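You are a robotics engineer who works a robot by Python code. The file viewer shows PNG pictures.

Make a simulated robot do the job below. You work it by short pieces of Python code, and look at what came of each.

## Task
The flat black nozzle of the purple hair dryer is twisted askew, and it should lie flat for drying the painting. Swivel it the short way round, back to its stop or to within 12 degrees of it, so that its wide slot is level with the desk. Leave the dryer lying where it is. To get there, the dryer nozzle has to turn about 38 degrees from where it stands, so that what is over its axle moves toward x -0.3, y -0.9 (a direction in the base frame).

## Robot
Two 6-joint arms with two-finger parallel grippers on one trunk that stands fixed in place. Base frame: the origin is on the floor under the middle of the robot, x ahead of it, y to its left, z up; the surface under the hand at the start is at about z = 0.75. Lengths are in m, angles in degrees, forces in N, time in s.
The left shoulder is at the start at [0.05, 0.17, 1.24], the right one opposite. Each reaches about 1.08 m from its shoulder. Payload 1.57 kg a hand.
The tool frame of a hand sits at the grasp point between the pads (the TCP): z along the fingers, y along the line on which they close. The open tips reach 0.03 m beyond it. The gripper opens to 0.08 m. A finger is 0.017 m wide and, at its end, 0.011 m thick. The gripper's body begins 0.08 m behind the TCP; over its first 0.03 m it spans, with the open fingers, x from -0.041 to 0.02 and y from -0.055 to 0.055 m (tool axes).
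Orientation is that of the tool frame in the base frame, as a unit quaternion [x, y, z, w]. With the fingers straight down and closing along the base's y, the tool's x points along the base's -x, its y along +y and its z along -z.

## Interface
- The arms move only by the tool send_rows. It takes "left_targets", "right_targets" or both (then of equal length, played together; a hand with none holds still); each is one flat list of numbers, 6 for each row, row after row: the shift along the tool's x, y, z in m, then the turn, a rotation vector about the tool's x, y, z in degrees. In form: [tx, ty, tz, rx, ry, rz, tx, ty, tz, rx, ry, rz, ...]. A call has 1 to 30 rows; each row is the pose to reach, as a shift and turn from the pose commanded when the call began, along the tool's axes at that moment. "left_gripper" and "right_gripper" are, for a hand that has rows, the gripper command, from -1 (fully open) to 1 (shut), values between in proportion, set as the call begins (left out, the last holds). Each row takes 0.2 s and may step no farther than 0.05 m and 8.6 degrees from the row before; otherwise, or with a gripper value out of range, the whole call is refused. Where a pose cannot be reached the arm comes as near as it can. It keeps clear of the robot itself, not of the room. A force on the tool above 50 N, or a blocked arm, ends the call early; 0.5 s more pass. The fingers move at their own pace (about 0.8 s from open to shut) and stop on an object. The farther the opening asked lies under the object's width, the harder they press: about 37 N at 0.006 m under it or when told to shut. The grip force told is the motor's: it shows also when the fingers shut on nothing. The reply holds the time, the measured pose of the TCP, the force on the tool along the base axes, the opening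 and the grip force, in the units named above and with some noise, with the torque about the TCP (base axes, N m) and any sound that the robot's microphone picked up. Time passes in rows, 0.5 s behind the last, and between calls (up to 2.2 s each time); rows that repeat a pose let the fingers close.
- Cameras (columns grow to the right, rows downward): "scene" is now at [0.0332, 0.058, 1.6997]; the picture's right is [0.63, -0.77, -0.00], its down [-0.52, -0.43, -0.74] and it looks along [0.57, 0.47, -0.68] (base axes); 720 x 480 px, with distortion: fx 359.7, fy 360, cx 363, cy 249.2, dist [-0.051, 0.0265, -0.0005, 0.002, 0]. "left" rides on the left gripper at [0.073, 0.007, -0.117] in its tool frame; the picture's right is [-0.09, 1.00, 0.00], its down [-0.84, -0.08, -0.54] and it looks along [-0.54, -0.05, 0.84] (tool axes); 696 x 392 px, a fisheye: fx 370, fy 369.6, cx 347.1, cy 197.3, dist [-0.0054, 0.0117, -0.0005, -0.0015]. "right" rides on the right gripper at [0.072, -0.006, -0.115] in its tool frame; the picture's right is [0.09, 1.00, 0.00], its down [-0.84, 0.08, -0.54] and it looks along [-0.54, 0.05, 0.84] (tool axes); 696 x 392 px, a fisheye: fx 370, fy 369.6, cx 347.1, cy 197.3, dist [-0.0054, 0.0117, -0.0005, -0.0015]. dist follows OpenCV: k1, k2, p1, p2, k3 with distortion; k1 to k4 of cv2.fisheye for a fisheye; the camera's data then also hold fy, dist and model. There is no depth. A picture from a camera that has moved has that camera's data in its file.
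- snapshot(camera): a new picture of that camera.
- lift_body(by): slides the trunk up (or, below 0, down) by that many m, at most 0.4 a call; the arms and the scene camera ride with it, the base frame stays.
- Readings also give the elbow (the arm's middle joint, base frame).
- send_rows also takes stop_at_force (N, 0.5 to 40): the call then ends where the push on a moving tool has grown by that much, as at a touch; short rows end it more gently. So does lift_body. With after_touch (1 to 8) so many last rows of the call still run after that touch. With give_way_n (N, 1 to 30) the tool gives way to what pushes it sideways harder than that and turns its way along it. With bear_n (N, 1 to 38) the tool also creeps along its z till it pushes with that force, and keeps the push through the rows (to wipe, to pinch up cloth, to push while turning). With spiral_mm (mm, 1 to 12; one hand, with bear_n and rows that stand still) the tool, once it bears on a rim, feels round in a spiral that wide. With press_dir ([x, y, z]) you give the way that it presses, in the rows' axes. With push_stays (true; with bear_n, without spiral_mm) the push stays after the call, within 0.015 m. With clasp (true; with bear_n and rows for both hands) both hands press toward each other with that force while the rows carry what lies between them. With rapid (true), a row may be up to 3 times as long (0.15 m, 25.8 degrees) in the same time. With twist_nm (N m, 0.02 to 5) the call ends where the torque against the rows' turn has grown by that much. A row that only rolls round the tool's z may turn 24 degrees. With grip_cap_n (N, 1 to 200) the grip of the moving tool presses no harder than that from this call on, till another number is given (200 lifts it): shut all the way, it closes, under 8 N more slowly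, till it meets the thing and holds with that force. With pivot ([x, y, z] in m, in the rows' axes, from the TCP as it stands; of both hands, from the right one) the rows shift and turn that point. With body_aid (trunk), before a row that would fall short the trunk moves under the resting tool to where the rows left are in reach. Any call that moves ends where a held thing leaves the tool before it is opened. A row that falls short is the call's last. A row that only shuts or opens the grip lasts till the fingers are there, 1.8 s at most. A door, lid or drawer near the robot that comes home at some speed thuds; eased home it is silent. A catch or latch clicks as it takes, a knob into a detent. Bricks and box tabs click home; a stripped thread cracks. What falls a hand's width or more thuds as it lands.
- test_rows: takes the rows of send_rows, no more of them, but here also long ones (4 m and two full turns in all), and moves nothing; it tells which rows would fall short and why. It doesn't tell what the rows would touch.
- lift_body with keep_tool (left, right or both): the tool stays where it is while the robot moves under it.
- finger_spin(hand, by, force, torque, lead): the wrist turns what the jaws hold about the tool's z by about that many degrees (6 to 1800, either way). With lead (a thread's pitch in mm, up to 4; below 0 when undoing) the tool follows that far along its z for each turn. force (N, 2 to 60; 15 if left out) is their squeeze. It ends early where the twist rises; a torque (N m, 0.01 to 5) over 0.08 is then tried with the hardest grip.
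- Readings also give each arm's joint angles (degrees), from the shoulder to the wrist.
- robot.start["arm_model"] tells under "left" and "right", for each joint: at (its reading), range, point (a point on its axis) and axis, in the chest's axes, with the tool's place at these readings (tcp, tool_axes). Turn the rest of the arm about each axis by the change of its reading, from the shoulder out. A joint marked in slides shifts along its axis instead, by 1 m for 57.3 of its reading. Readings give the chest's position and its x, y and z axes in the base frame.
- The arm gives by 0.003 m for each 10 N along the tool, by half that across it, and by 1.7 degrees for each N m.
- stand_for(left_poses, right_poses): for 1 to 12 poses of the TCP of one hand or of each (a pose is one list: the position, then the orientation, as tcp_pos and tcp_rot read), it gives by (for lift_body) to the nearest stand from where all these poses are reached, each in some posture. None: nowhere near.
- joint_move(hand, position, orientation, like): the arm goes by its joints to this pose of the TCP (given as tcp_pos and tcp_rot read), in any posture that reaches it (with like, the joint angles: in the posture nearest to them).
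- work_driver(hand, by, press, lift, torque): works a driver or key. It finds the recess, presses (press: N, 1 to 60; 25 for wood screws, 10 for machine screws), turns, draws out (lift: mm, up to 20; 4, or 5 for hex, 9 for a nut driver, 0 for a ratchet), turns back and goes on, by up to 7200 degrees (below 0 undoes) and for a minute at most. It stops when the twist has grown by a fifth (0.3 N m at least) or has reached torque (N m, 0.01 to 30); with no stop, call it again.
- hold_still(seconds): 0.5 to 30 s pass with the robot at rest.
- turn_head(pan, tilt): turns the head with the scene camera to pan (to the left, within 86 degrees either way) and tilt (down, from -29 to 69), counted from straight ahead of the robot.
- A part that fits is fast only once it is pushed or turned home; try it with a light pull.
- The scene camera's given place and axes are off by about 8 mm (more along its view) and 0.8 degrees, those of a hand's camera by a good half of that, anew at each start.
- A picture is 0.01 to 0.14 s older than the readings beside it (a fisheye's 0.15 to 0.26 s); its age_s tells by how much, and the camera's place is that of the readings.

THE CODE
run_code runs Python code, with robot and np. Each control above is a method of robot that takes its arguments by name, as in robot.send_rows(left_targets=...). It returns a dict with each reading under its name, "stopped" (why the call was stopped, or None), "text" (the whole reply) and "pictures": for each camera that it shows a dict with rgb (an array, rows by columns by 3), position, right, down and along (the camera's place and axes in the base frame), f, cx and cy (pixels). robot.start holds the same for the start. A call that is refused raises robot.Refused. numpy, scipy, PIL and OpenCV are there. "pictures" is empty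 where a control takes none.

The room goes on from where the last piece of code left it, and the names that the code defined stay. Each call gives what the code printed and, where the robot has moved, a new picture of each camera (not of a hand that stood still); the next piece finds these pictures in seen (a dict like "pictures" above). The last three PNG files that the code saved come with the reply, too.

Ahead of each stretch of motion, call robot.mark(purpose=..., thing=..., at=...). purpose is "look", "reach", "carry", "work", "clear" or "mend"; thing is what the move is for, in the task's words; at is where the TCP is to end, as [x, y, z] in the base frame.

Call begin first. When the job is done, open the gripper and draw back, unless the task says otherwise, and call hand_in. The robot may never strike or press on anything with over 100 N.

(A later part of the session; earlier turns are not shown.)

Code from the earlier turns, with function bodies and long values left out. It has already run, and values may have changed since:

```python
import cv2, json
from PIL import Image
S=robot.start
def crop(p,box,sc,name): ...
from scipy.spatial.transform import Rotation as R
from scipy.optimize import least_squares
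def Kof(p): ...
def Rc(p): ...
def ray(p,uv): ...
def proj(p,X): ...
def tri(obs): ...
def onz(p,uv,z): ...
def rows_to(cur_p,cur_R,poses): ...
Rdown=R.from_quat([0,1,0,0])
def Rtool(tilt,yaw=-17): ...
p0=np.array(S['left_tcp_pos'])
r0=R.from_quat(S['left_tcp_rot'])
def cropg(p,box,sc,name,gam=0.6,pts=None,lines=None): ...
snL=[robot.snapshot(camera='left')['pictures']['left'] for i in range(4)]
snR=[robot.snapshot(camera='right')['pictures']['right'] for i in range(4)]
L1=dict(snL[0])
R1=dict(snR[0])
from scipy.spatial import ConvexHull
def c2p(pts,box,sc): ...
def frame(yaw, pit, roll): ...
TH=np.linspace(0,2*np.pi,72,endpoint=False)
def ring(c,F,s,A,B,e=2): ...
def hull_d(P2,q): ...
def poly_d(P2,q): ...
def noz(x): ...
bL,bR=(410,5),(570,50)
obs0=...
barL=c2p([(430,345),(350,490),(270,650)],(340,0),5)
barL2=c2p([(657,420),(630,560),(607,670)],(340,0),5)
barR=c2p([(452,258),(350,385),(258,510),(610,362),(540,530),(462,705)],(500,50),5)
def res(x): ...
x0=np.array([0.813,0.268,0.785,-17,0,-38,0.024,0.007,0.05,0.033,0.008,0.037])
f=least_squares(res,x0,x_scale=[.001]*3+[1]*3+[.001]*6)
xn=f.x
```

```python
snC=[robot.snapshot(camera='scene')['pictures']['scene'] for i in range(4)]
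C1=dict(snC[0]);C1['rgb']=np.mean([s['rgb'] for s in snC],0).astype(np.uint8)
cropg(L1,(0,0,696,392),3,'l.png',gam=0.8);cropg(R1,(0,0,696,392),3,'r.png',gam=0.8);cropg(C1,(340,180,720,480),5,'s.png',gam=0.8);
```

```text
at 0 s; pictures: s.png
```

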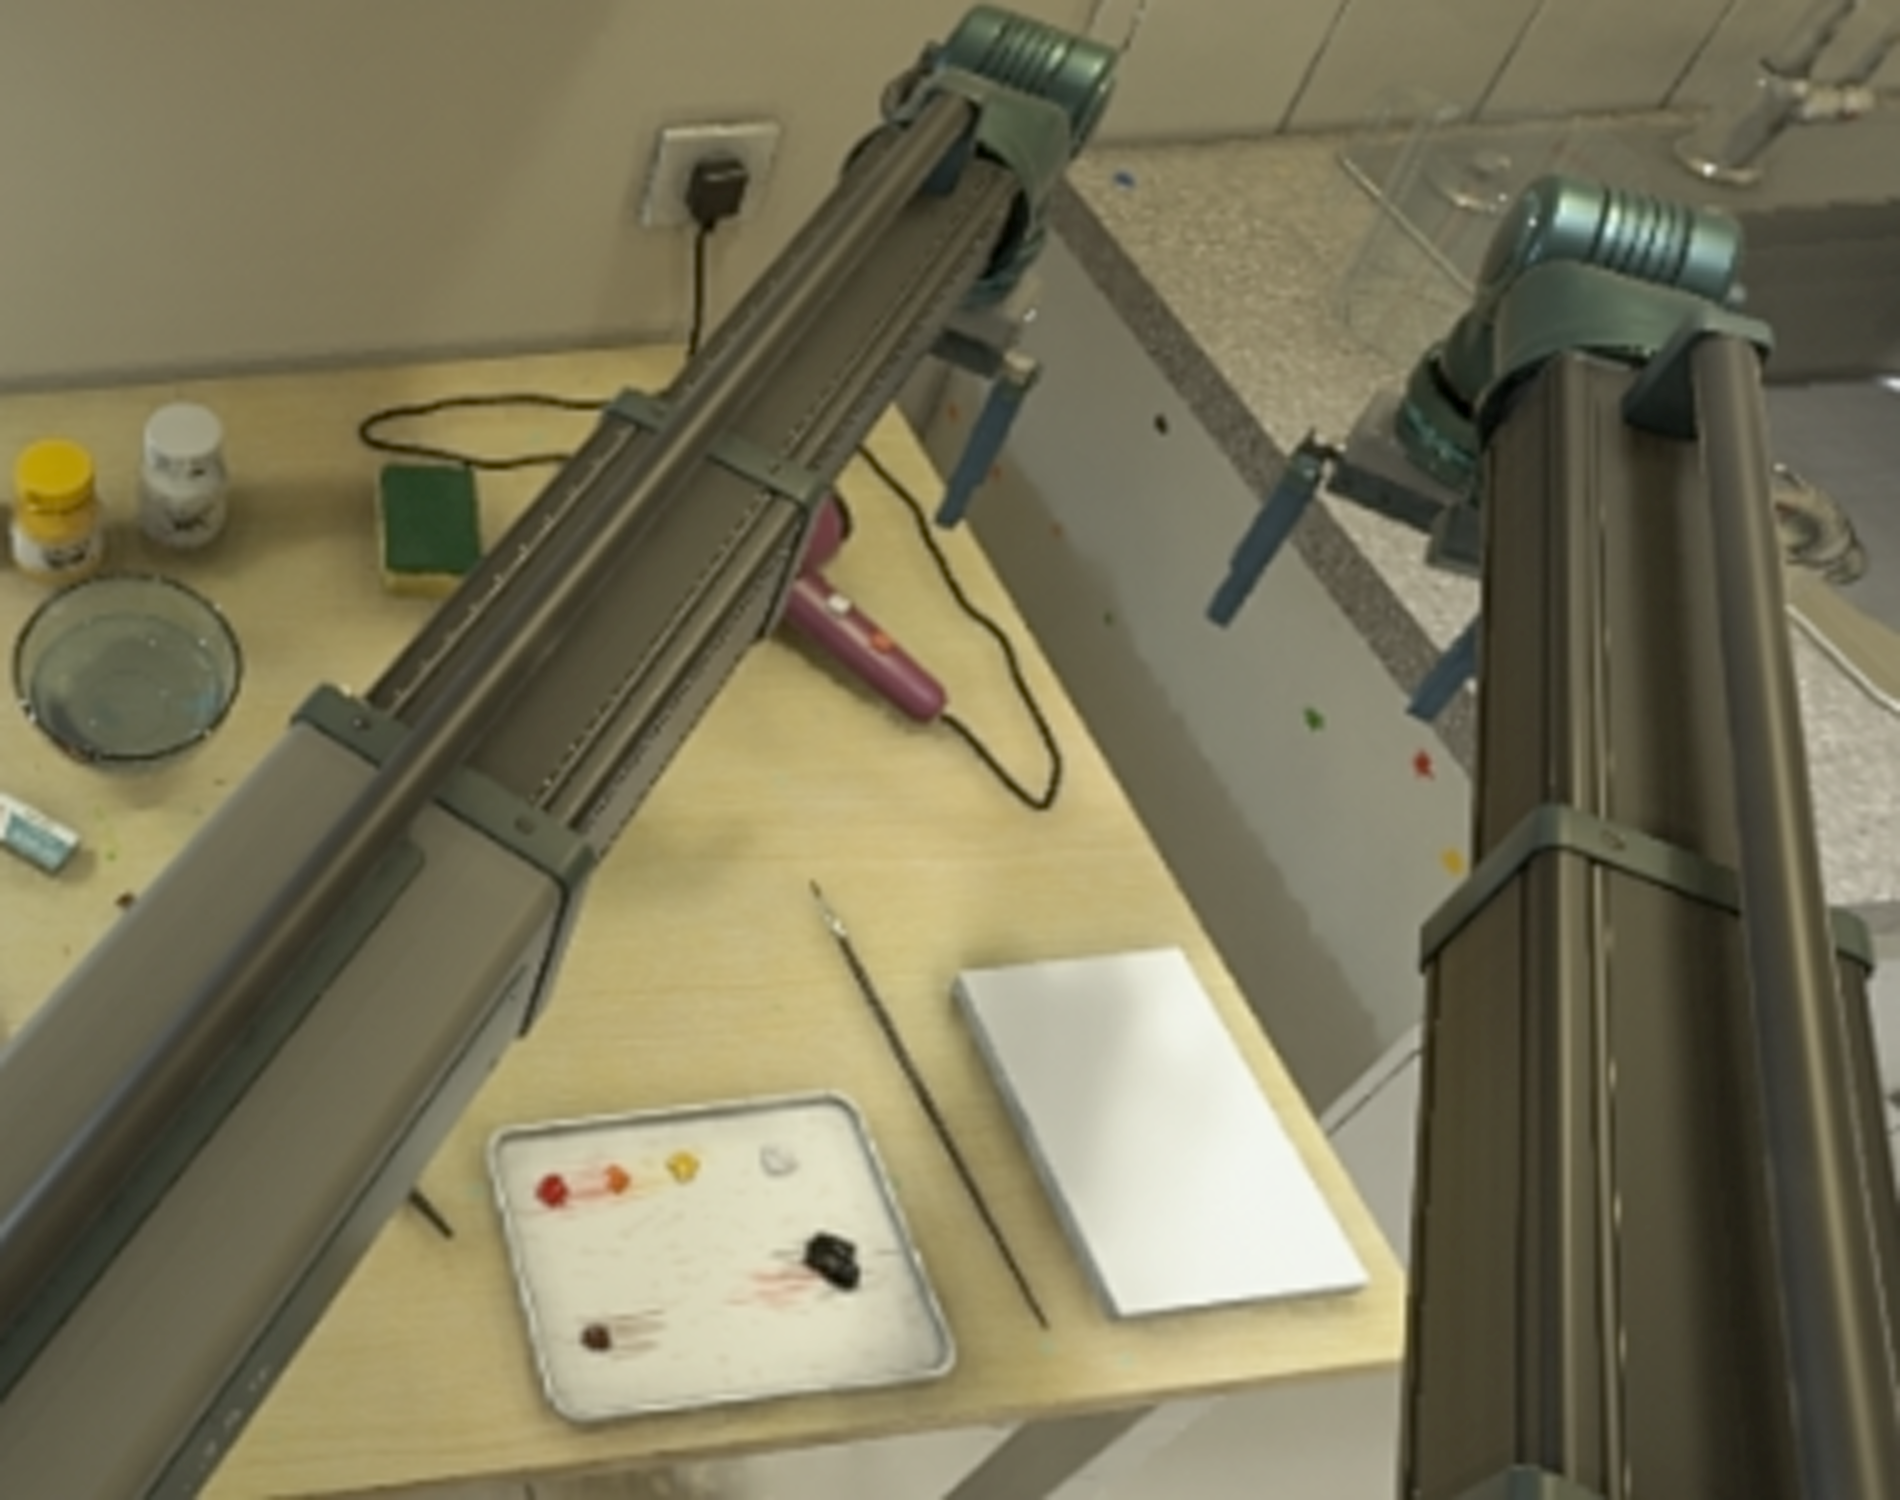

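View /workdir/runs/start0/l.png

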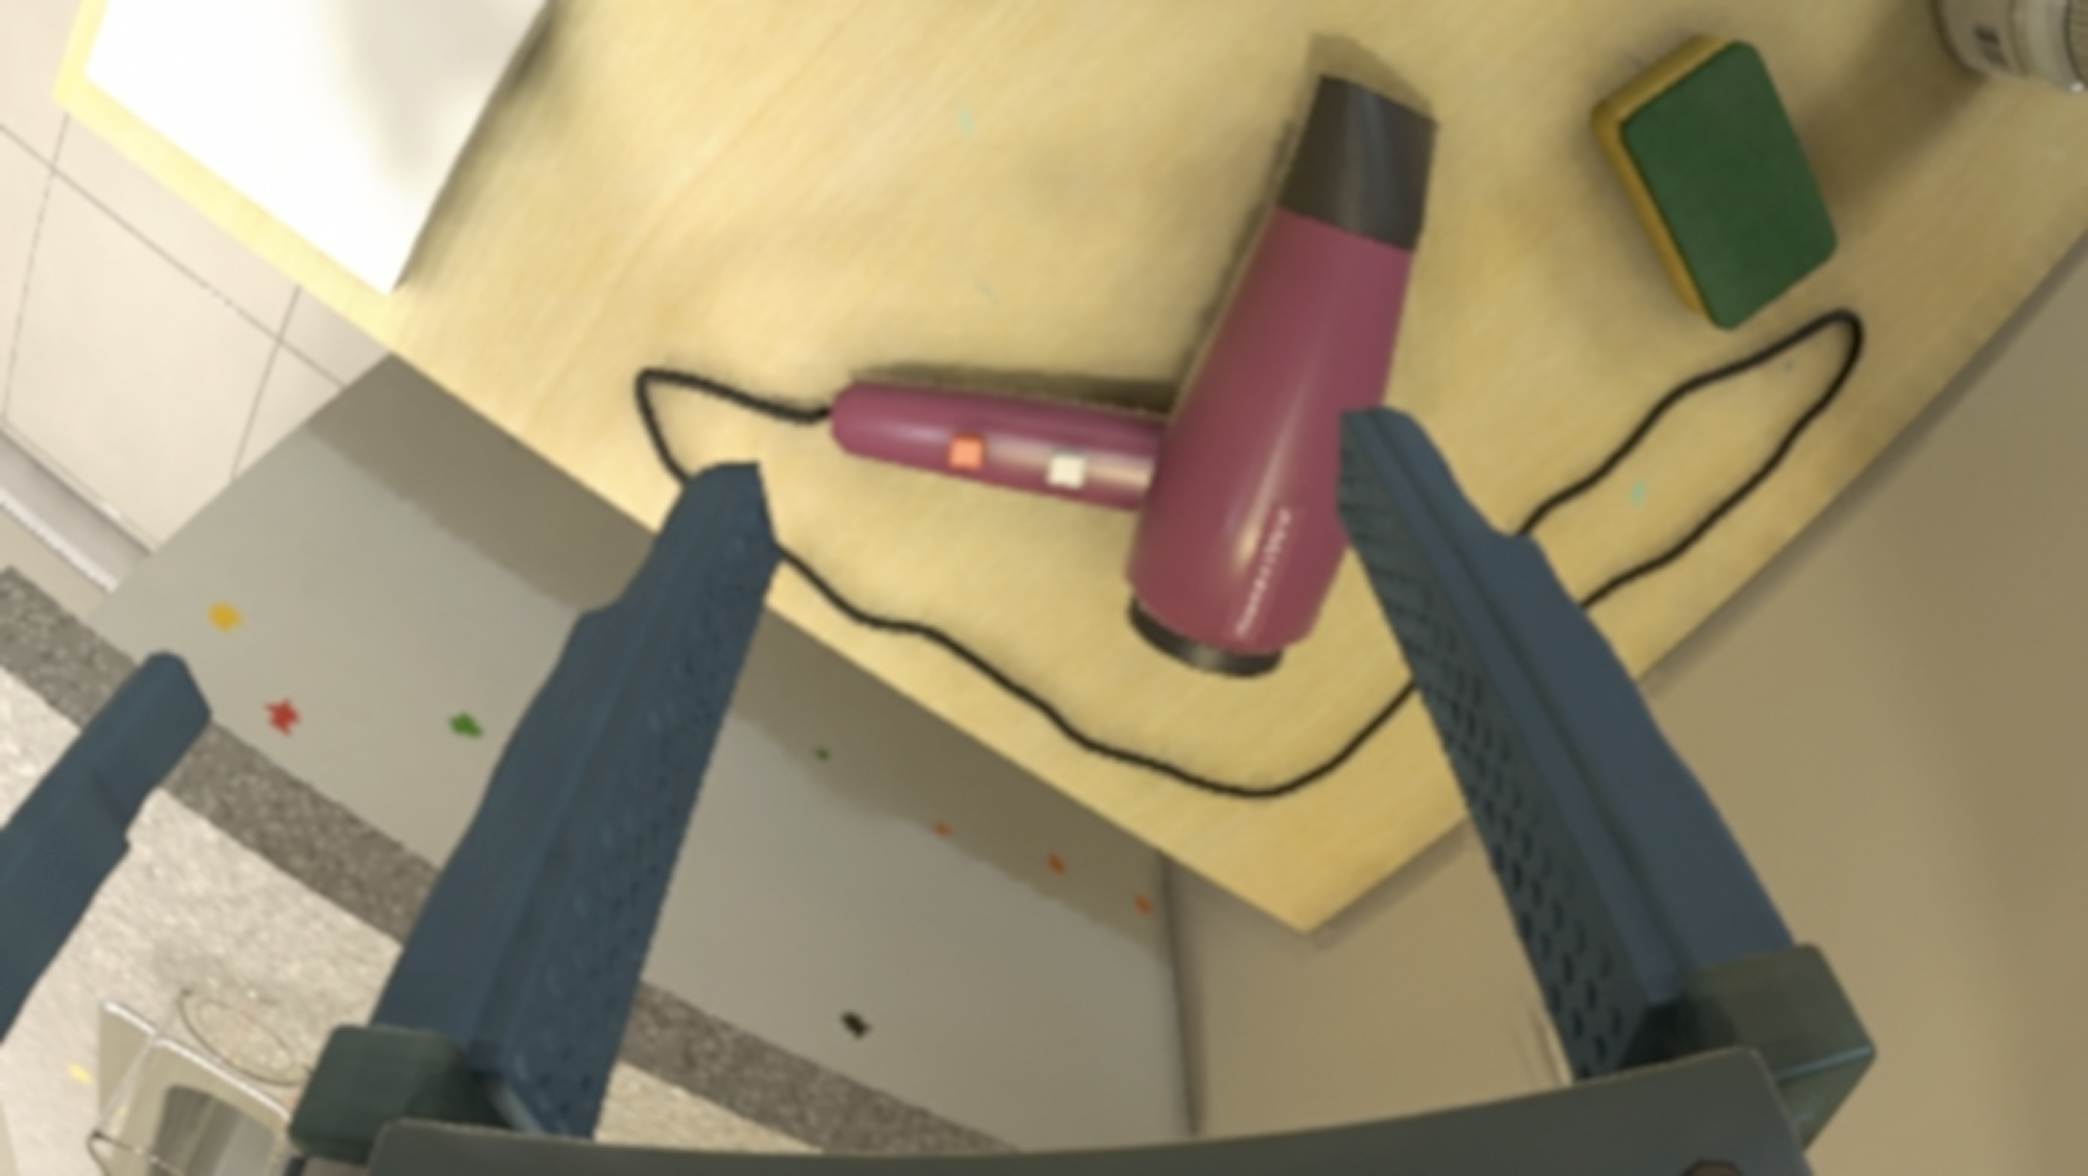

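View /workdir/runs/start0/r.png

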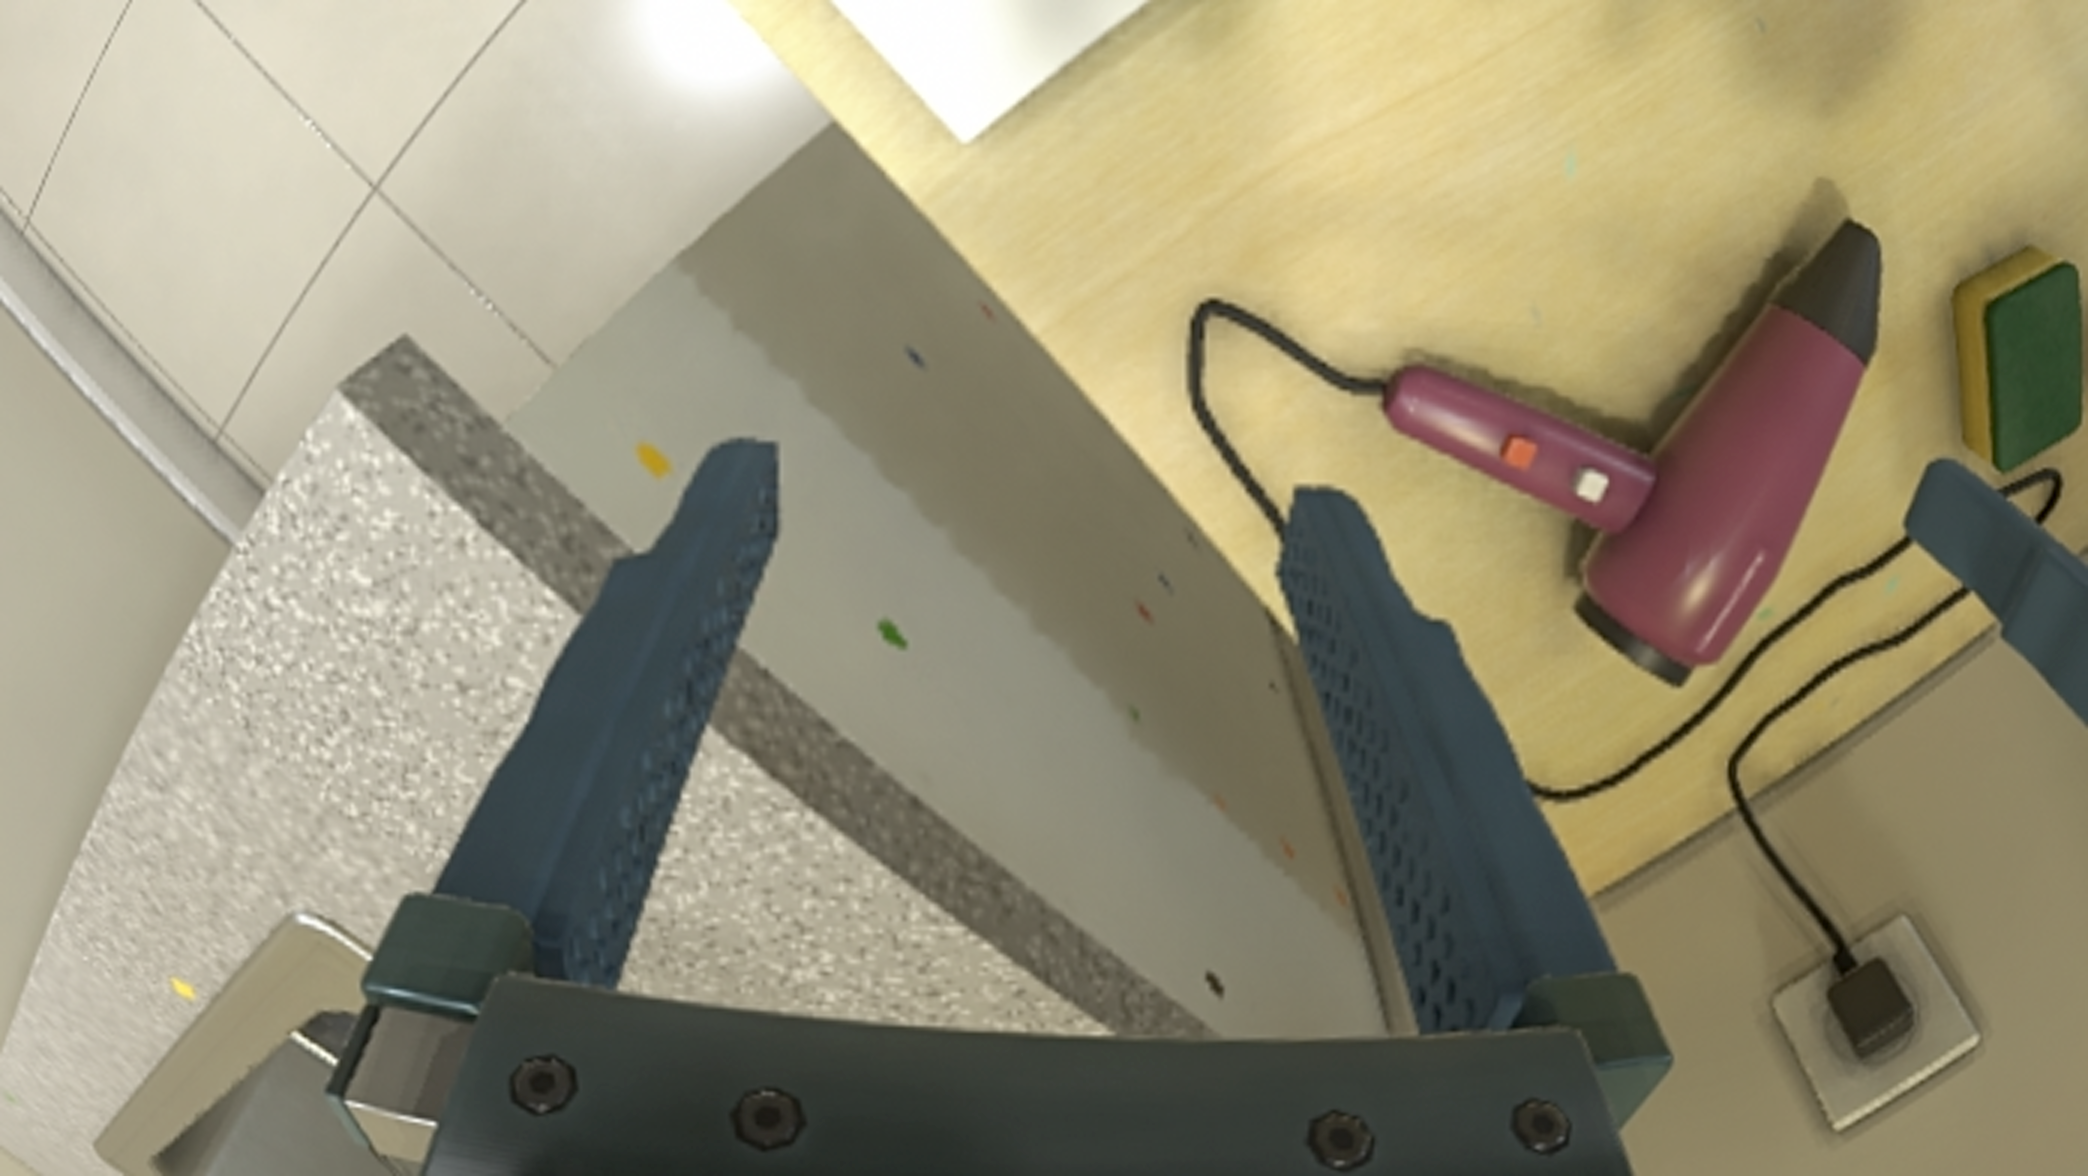

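```python
l3=lambda x,y:c2p([(x,y)],(0,0),3)[0]
s5=lambda x,y:c2p([(x,y)],(340,180),5)[0]
pics={'L':L1,'R':R1,'C':C1}; camof={'L':0,'R':1,'C':2}
ties={
'white':dict(L=l3(1066,470),R=l3(1592,486),C=s5(839,603)),
'red':dict(L=l3(966,453),R=l3(1520,453),C=s5(881,640)),
'yel':dict(L=l3(224,617),R=l3(653,460),C=s5(1453,860)),
'grn':dict(L=l3(465,725),R=l3(892,634),C=s5(1313,718)),
'blk':dict(L=l3(854,1024),R=l3(1214,984),C=s5(1161,423)),
'g2':dict(L=l3(822,753),R=l3(1134,714),C=s5(1108,619)),
'o1':dict(L=l3(941,829),R=l3(1219,801),C=s5(1056,529)),
'o2':dict(L=l3(1056,864),R=l3(1288,849),C=s5(995,474)),
'o3':dict(L=l3(1143,905),R=l3(1341,897),C=s5(952,411)),
'star':dict(L=l3(283,716),C=s5(1423,765)),
'ytop':dict(L=l3(79,1073),R=l3(183,988)),
'canv':dict(L=l3(388,293),R=l3(966,144),C=s5(1178,948)),
'canv2':dict(L=l3(85,75),C=s5(1368,1281)),
'd1':dict(L=l3(965,122),R=l3(1570,163)),
'd2':dict(L=l3(1637,493),R=l3(1891,585),C=s5(535,439)),
'd3':dict(L=l3(988,292),R=l3(1538,317)),
'cord':dict(L=l3(646,376),R=l3(1207,305),C=s5(1043,805)),
'hend':dict(L=l3(830,411),R=l3(1386,388),C=s5(943,715)),
}
def corr(p,e):
    q=dict(p);M=Rc(p);q['position']=p['position']+M@e[:3];M2=M@R.from_rotvec(np.radians(e[3:])).as_matrix()
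    q['right'],q['down'],q['along']=M2.T;return q
TL=(np.array(S['left_tcp_pos']),R.from_quat(S['left_tcp_rot']));TR=(np.array(S['right_tcp_pos']),R.from_quat(S['right_tcp_rot']))
# fingertip inner corners: (pic, hand pose, sx, sy, pixel)
ft=[('L',TL,1,-1,l3(759,463)),('L',TL,-1,-1,l3(777,556)),('L',TL,1,1,l3(1340,411)),('L',TL,-1,1,l3(1338,505)),
    ('R',TR,1,-1,l3(777,442)),('R',TR,-1,-1,l3(777,535)),('R',TR,1,1,l3(1295,488)),('R',TR,-1,1,l3(1278,575))]
names=list(ties)
def ba(v):
    E=v[:18].reshape(3,6);fx,fz,zd=v[18:21];X=v[21:].reshape(-1,3);out=[]
    P={k:corr(p,E[camof[k]]) for k,p in pics.items()}
    for n,x in zip(names,X):
        for k,uv in ties[n].items(): out+=list((proj(P[k],x)[0]-uv)/0.5)
        if n in('d1','d2','d3'): out.append((x[2]-zd)/0.0005)
    for k,T,sx,sy,uv in ft: out+=list((proj(P[k],T[0]+T[1].apply([sx*fx,sy*0.04,fz]))[0]-uv)/1.5)
    out+=list((E[:2]/np.array([.003]*3+[.3]*3)).ravel())+list(E[2]/np.array([.005,.005,.008]+[.5]*3))
    out+=[(fx-0.008)/0.002,(fz-0.03)/0.002,(zd-0.75)/0.01]
    return np.array(out)
v0=np.r_[np.zeros(18),0.008,0.03,0.75,np.concatenate([tri([(pics[k],uv) for k,uv in ties[n].items()])[0] for n in names])]
fb=least_squares(ba,v0,x_scale='jac',loss='soft_l1');v=fb.x;E=v[:18].reshape(3,6)
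print(E,v[18:21],np.sqrt(np.mean(fb.fun**2)))
for n,x in zip(names,v[21:].reshape(-1,3)):print(n,x)
print(fb.fun[-37:-21]*1.5)
Lc,Rcc,Cc=corr(L1,E[0]),corr(R1,E[1]),corr(C1,E[2])
obs0=[(Lc,obs0[0][1]),(Rcc,obs0[1][1])]
f=least_squares(res,x0,x_scale=[.001]*3+[1]*3+[.001]*6);print(f.x,np.sqrt(np.mean(f.fun**2)));xn=f.x
cropg(L1,(410,5,500,95),10,'l.png',lines=[proj(Lc,r) for r in noz(xn)]);cropg(R1,(570,50,660,140),10,'r.png',lines=[proj(Rcc,r) for r in noz(xn)]);
```

```text
[[-0.0018 -0.003   0.0112 -0.0249  0.1935  0.1502]
 [ 0.0002 -0.0035 -0.0121  0.1683  0.1637 -0.0073]
 [-0.0011  0.0007  0.0111 -0.1868 -0.0103  0.3562]] [0.0077 0.0276 0.7464] 0.6531183092848314
white [0.8924 0.1691 0.7896]
red [0.8848 0.1358 0.7852]
yel [ 0.8996 -0.1724  0.8227]
grn [ 0.9789 -0.0929  0.7979]
blk [1.128  0.0549 0.8397]
g2 [1.099  0.0244 0.6841]
o1 [1.1547 0.0809 0.6892]
o2 [1.2141 0.14   0.6655]
o3 [1.2655 0.1913 0.6591]
star [ 0.9334 -0.141   0.8461]
ytop [ 1.145  -0.4314  0.909 ]
canv [ 0.8013 -0.0784  0.7619]
canv2 [ 0.6744 -0.2055  0.7622]
d1 [0.7784 0.1456 0.7463]
d2 [0.9421 0.4107 0.7463]
d3 [0.8408 0.1471 0.7466]
cord [0.856 0.014 0.748]
hend [0.8753 0.0856 0.7595]
[-0.6703 -1.0902  0.8544 -0.3962  0.0866  0.0497 -0.6022  1.7301 -0.3639
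  1.0205  0.4192 -0.7319  0.546   0.0616 -0.2973 -0.8604]
[  0.818    0.2681   0.7727 -20.0636  -7.2516 -37.6698   0.0243   0.0082
   0.0448   0.0335  -0.0099   0.0402] 0.39680768132995153
at 0 s; pictures: l.png, r.png
```

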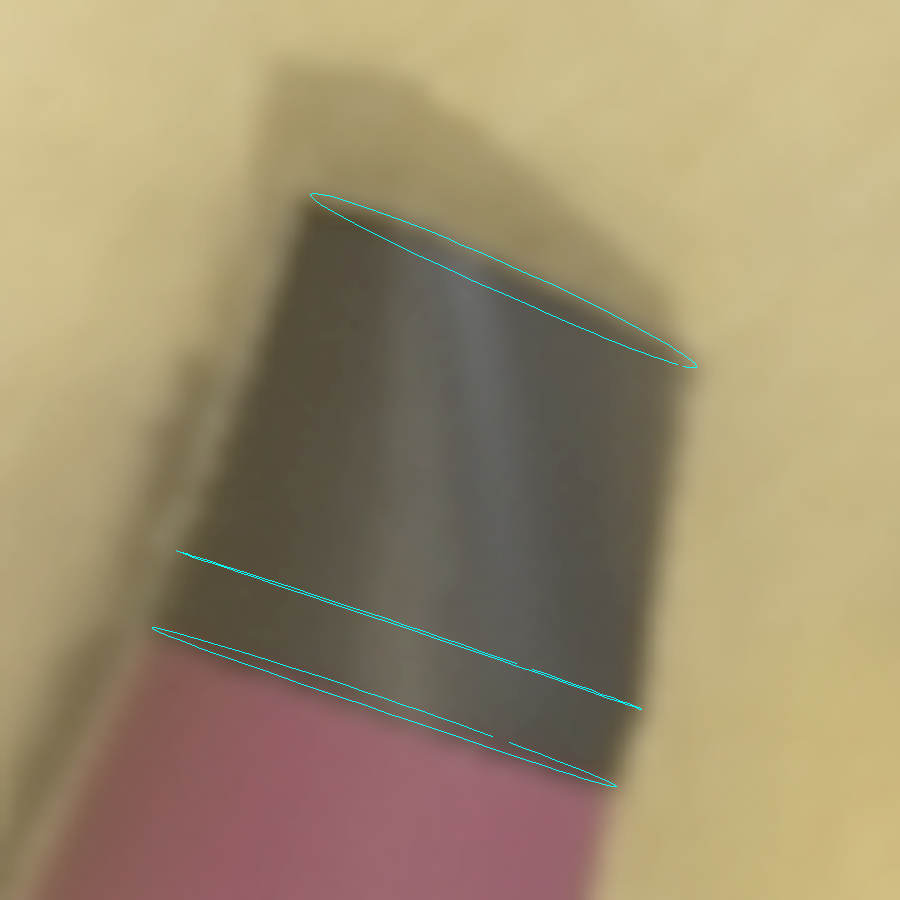

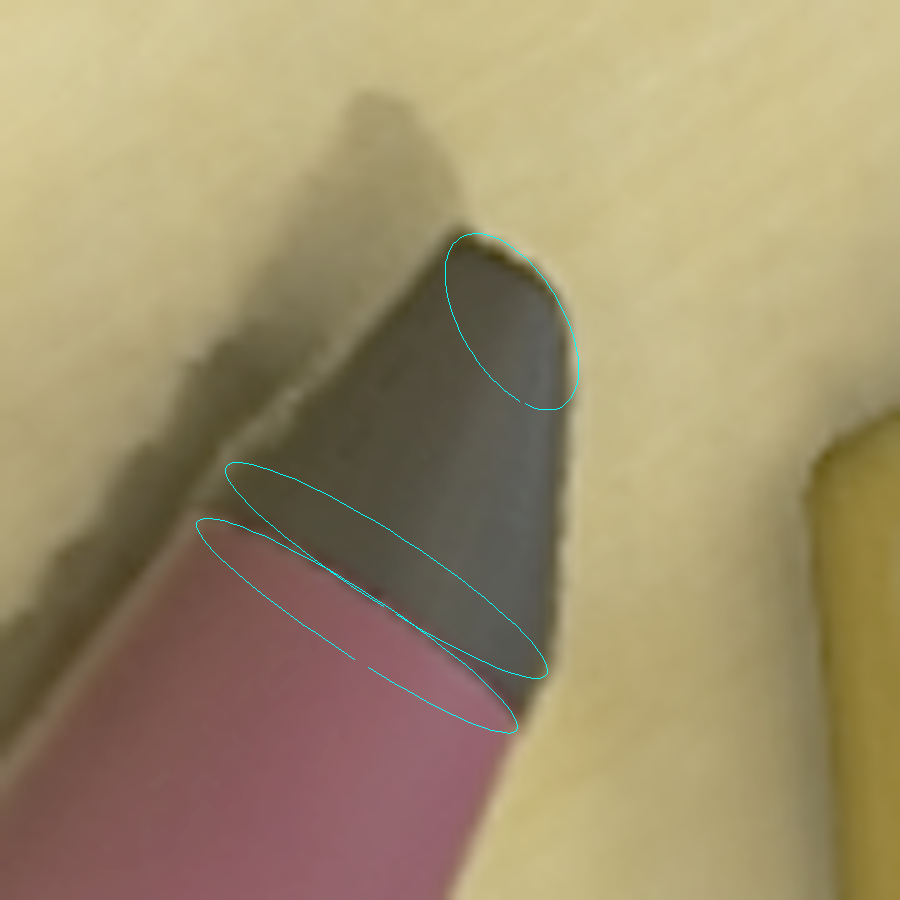

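```python
from scipy.spatial.transform import Slerp
LW=0.22
def pose(rd,h): return np.array(rd[h+'_tcp_pos']),R.from_quat(rd[h+'_tcp_rot'])
def wrist(p,r): return p-r.apply([0,0,LW])
def Rg(yaw,pit,phi,th): return R.from_matrix(frame(yaw,pit,phi))*R.from_euler('y',-th,degrees=True)*Rdown
def level_path(p,r,Wxy,r1,n):
    W0=wrist(p,r);W1=np.array([Wxy[0],Wxy[1],W0[2]]);sl=Slerp([0,1],R.concatenate([r,r1]));out=[]
    for i in range(1,n+1):
        t=i/n;t=0.5*t+0.5*(3*t*t-2*t**3);ri=sl(t);out.append((W0+(W1-W0)*t+ri.apply([0,0,LW]),ri))
    return out
PIV=np.array([0.005,0,0.021])
c=xn[:3];yaw,pit=-19.7,-7
P=c-0.019*frame(yaw,pit,0)[:,0]
rg=Rg(yaw,pit,-16,20);pg=P-rg.apply(PIV);Wg=wrist(pg,rg)
print('P',P,'tcp',pg,'W',Wg,'trunk',Wg[2]-wrist(*TL)[2])
pl=level_path(*TL,Wg[:2],rg,11)
rr=R.from_euler('z',40,degrees=True)*R.from_euler('y',-55,degrees=True)*Rdown
pr=level_path(*TR,(0.58,-0.05),rr,11)
lt=rows_to(*TL,pl);rt=rows_to(*TR,pr)
print(pl[-1][0],pr[-1][0])
for path,T in((pl,TL),(pr,TR)):
    q=[T]+path;print(max(np.linalg.norm(b[0]-a[0]) for a,b in zip(q,q[1:])),max(np.degrees((a[1].inv()*b[1]).magnitude()) for a,b in zip(q,q[1:])))
print(robot.test_rows(left_targets=lt,right_targets=rt)['text'])
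for nm,uv in dict(bowl=(366,314),bowlR=(388,314),jar=(377,275),sponge=(426,285),tube=(345,346)).items(): print(nm,onz(Cc,uv,0.78))
```

```text
P [0.8002 0.2745 0.7704] tcp [0.7975 0.2817 0.7905] W [0.7236 0.3687 0.9786] trunk -0.2592873891391181
[0.7975 0.2817 1.0498] [0.7181 0.0658 1.1119]
0.01298589387425161 4.071699231069312
0.02424004938965503 7.619935589900561
every row is in reach
bowl [0.5722 0.493  0.78  ]
bowlR [0.6154 0.4396 0.78  ]
jar [0.7258 0.5676 0.78  ]
sponge [0.7926 0.4112 0.78  ]
tube [0.4446 0.4686 0.78  ]
at 0 s; pictures: scene
```

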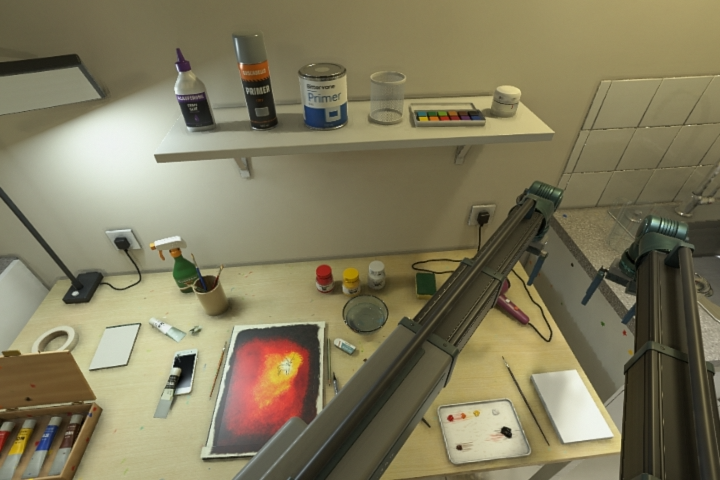

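```python
w1,w2=onz(Cc,(300,261),0.7464),onz(Cc,(470,250),0.7464);print(w1,w2)
d=(w2-w1)/np.linalg.norm(w2-w1);nw=np.array([-d[1],d[0],0]);print(nw,nw@w1)
for uv in [(250,104),(480,96)]:
    o,dd=ray(Cc,uv);X=o+dd*((w1-o)@nw)/(dd@nw);print('shelf back',X)
for uv in [(155,154),(400,140),(553,133)]:
    Y=onz(Cc,uv,X[2]);print('front',Y,nw@Y)
print('wrist',nw@Wg)
```

```text
[0.6267 0.8541 0.7464] [1.0799 0.3868 0.7464]
[0.7178 0.6962 0.    ] 1.0445292487897764
shelf back [0.5847 0.8974 1.3354]
shelf back [1.0186 0.4501 1.3326]
front [0.2901 0.8413 1.3326] 0.7940221690490047
front [0.6604 0.4685 1.3326] 0.8002456347180676
front [0.9102 0.2181 1.3326] 0.8052265645621446
wrist 0.7761221470635089
at 0 s; pictures: none, as the robot has not moved
```

```python
def show(rd):
    print(rd['text'])
robot.mark(purpose='reach',thing='dryer nozzle',at=[float(x) for x in pg])
r1=robot.lift_body(by=-0.16);show(r1)
if r1['stopped'] is None:
    tl,tr=pose(r1,'left'),pose(r1,'right')
    pl=level_path(*tl,Wg[:2],rg,11);pr=level_path(*tr,(0.58,-0.05),rr,11)
    r2=robot.send_rows(left_targets=rows_to(*tl,pl),right_targets=rows_to(*tr,pr),left_gripper=-0.75);show(r2)
    print('aim',pl[-1][0],pl[-1][1].as_quat())
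```

```text
time: 2.4
left_tcp_pos: [0.7939, 0.1697, 0.858]
left_tcp_rot: [0.001, 1.0, 0.0, -0.001]
left_wrist_force: [0.3, -0.2, -0.3]
left_torque: [0.03, -0.01, 0.0]
left_opening: 0.0799
left_grasp_force: 0.0
left_joint angles: [0.0, 0.0, 8.5, 11.0, 0.0, -90.0, 0.0]
left_elbow: [0.6913, 0.1713, 1.0809]
right_tcp_pos: [0.8171, -0.0519, 0.8586]
right_tcp_rot: [0.0, 1.0, 0.0, -0.001]
right_wrist_force: [-0.2, 0.0, 0.8]
right_torque: [0.01, 0.02, -0.02]
right_opening: 0.0801
right_grasp_force: 0.1
right_joint angles: [-8.8, 0.0, 9.7, 11.7, 0.0, -90.0, 8.8]
right_elbow: [0.7163, -0.0682, 1.0812]
trunk travel left (down, up): [-0.585, 0.385]
chest position: [0.0028, -0.0001, 1.0783]
chest axes: [[1.0, 0.0, -0.0017], [0.0, 1.0, -0.0002], [0.0017, 0.0002, 1.0]]
head pan, tilt: [39.4, 42.6]
time: 5.2
left_tcp_pos: [0.7978, 0.2839, 0.8904]
left_tcp_rot: [0.148, 0.952, -0.175, 0.205]
left_wrist_force: [-0.9, 0.1, 0.7]
left_torque: [0.04, 0.02, -0.01]
left_opening: 0.0702
left_grasp_force: 0.0
left_joint angles: [16.5, 0.0, 7.4, 9.8, 29.0, -77.7, -37.5]
left_elbow: [0.6259, 0.3414, 1.0801]
right_tcp_pos: [0.7173, 0.065, 0.952]
right_tcp_rot: [-0.302, 0.834, 0.158, 0.433]
right_wrist_force: [-0.8, 0.0, -0.4]
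right_torque: [0.02, 0.03, 0.05]
right_opening: 0.0801
right_grasp_force: 0.1
right_joint angles: [-12.7, 0.0, 3.1, 5.0, 33.3, -43.3, -42.0]
right_elbow: [0.4831, -0.0749, 1.0787]
left joints allow a turn about the tool's z of: [130.0, -210.0]
right joints allow a turn about the tool's z of: [210.0, -130.0]
trunk travel left (down, up): [-0.585, 0.385]
chest position: [0.0024, 0.0002, 1.0784]
chest axes: [[1.0, 0.0, -0.0014], [0.0, 1.0, -0.0005], [0.0014, 0.0005, 1.0]]
head pan, tilt: [39.4, 42.6]
aim [0.7975 0.2817 0.8899] [ 0.1492  0.9514 -0.1758  0.2041]
at 5 s; pictures: scene, right, left
```

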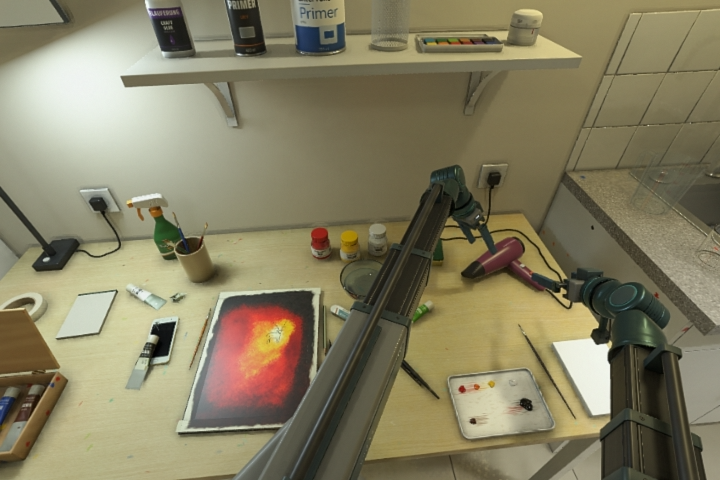

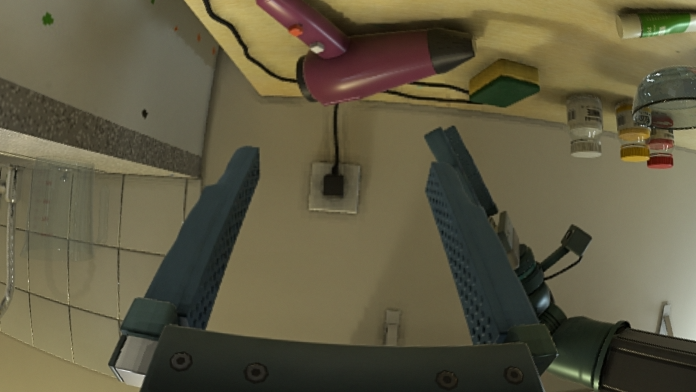

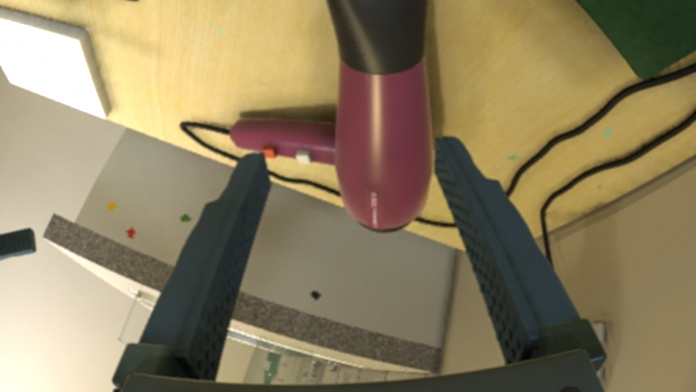

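```python
def avg(cam,n=4):
    sn=[robot.snapshot(camera=cam)['pictures'][cam] for i in range(n)]
    q=dict(sn[-1]);q['rgb']=np.mean([s['rgb'] for s in sn],0).astype(np.uint8);return q
L2,R2,C2=avg('left'),avg('right'),avg('scene')
for q in (L2,R2,C2): print(q['position'],q['along'])
def ov(p,e,box,sc,name,x=None,gam=0.7):
    x=xn if x is None else x
    return cropg(p,box,sc,name,gam=gam,lines=[proj(corr(p,e),r) for r in noz(x)])
a=ov(L2,E[0],(310,0,450,100),7,None);b=ov(R2,E[1],(400,10,500,90),7,None);cc=ov(C2,E[2],(445,240,510,295),10,None)
Image.fromarray(a).save('a.png');Image.fromarray(b).save('b.png');Image.fromarray(cc).save('c.png')
```

```text
[0.6953 0.35   0.9576] [ 0.737  -0.4894 -0.4662]
[ 0.6188 -0.0265  0.9579] [ 0.732   0.6801 -0.0412]
[0.0324 0.0584 1.5397] [ 0.568   0.467  -0.6777]
at 5 s; pictures: a.png, b.png, c.png
```

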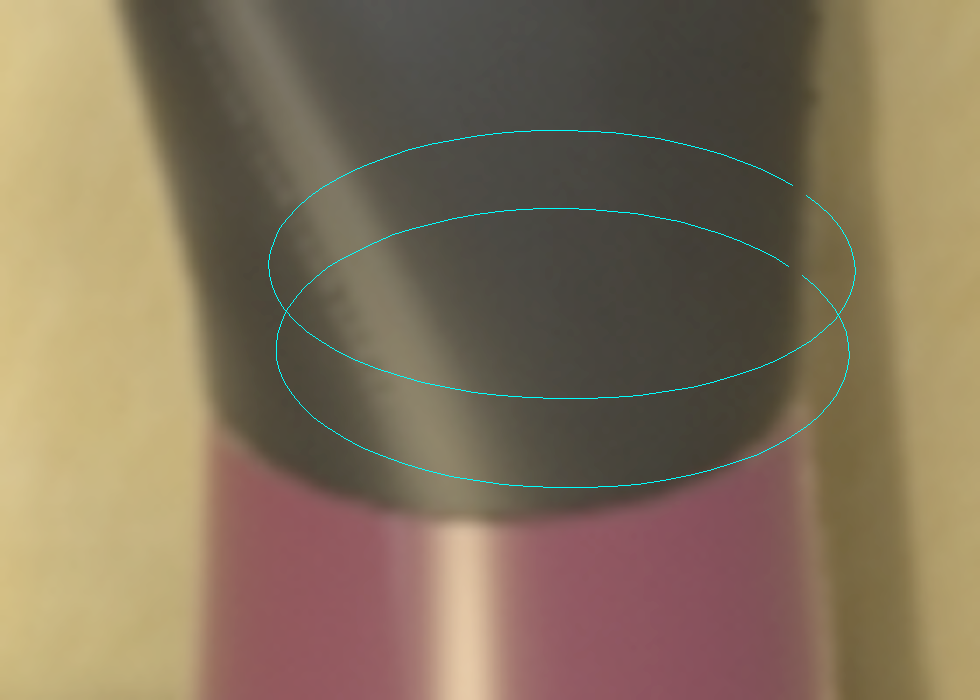

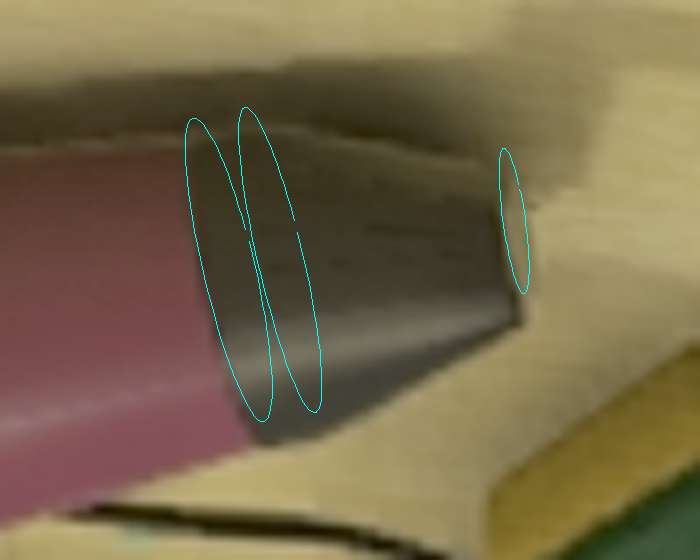

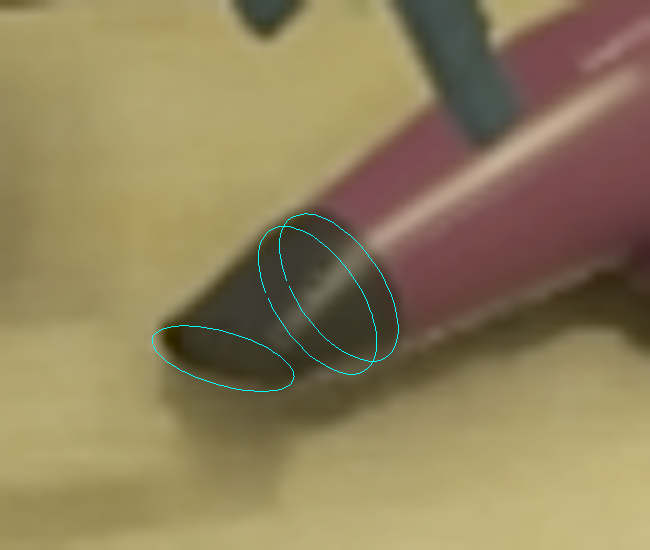

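```python
cropg(L2,(0,0,696,392),3,'l.png',gam=0.8);cropg(R2,(0,0,696,392),3,'r.png',gam=0.7);cropg(C2,(340,160,720,460),5,'s.png',gam=0.8);
for n,x in zip(names,v[21:].reshape(-1,3)):
    print(n,(proj(corr(L2,E[0]),x)[0]*3+1).round(),(proj(corr(R2,E[1]),x)[0]*3+1).round(),((proj(corr(C2,E[2]),x)[0]-[340,160])*5+2).round())
```

```text
white [922. 474.] [946. 141.] [913. 528.]
red [819. 457.] [881.  90.] [962. 567.]
yel [340. 616.] [-159.  -25.] [1618.  784.]
grn [562. 653.] [136.  55.] [1446.  644.]
blk [952. 883.] [429. 338.] [1263.  339.]
g2 [953. 572.] [452.  -2.] [1199.  564.]
o1 [1092.  632.] [523.  81.] [1139.  475.]
o2 [1238.  645.] [592. 110.] [1068.  419.]
o3 [1348.  676.] [638. 149.] [1019.  362.]
star [400. 695.] [-67. 123.] [1582.  680.]
ytop [412. 885.] [-496.  384.] [2503.  624.]
canv [326. 351.] [ 292. -416.] [1305.  887.]
canv2 [ 37. 242.] [ -57. -886.] [1548. 1241.]
d1 [673.  85.] [1158. -130.] [854. 716.]
d2 [1831.  398.] [1256.  256.] [573. 372.]
d3 [810. 250.] [1009.  -46.] [894. 647.]
cord [559. 367.] [ 592. -197.] [1140.  744.]
hend [712. 394.] [774. -46.] [1029.  648.]
at 5 s; pictures: s.png
```

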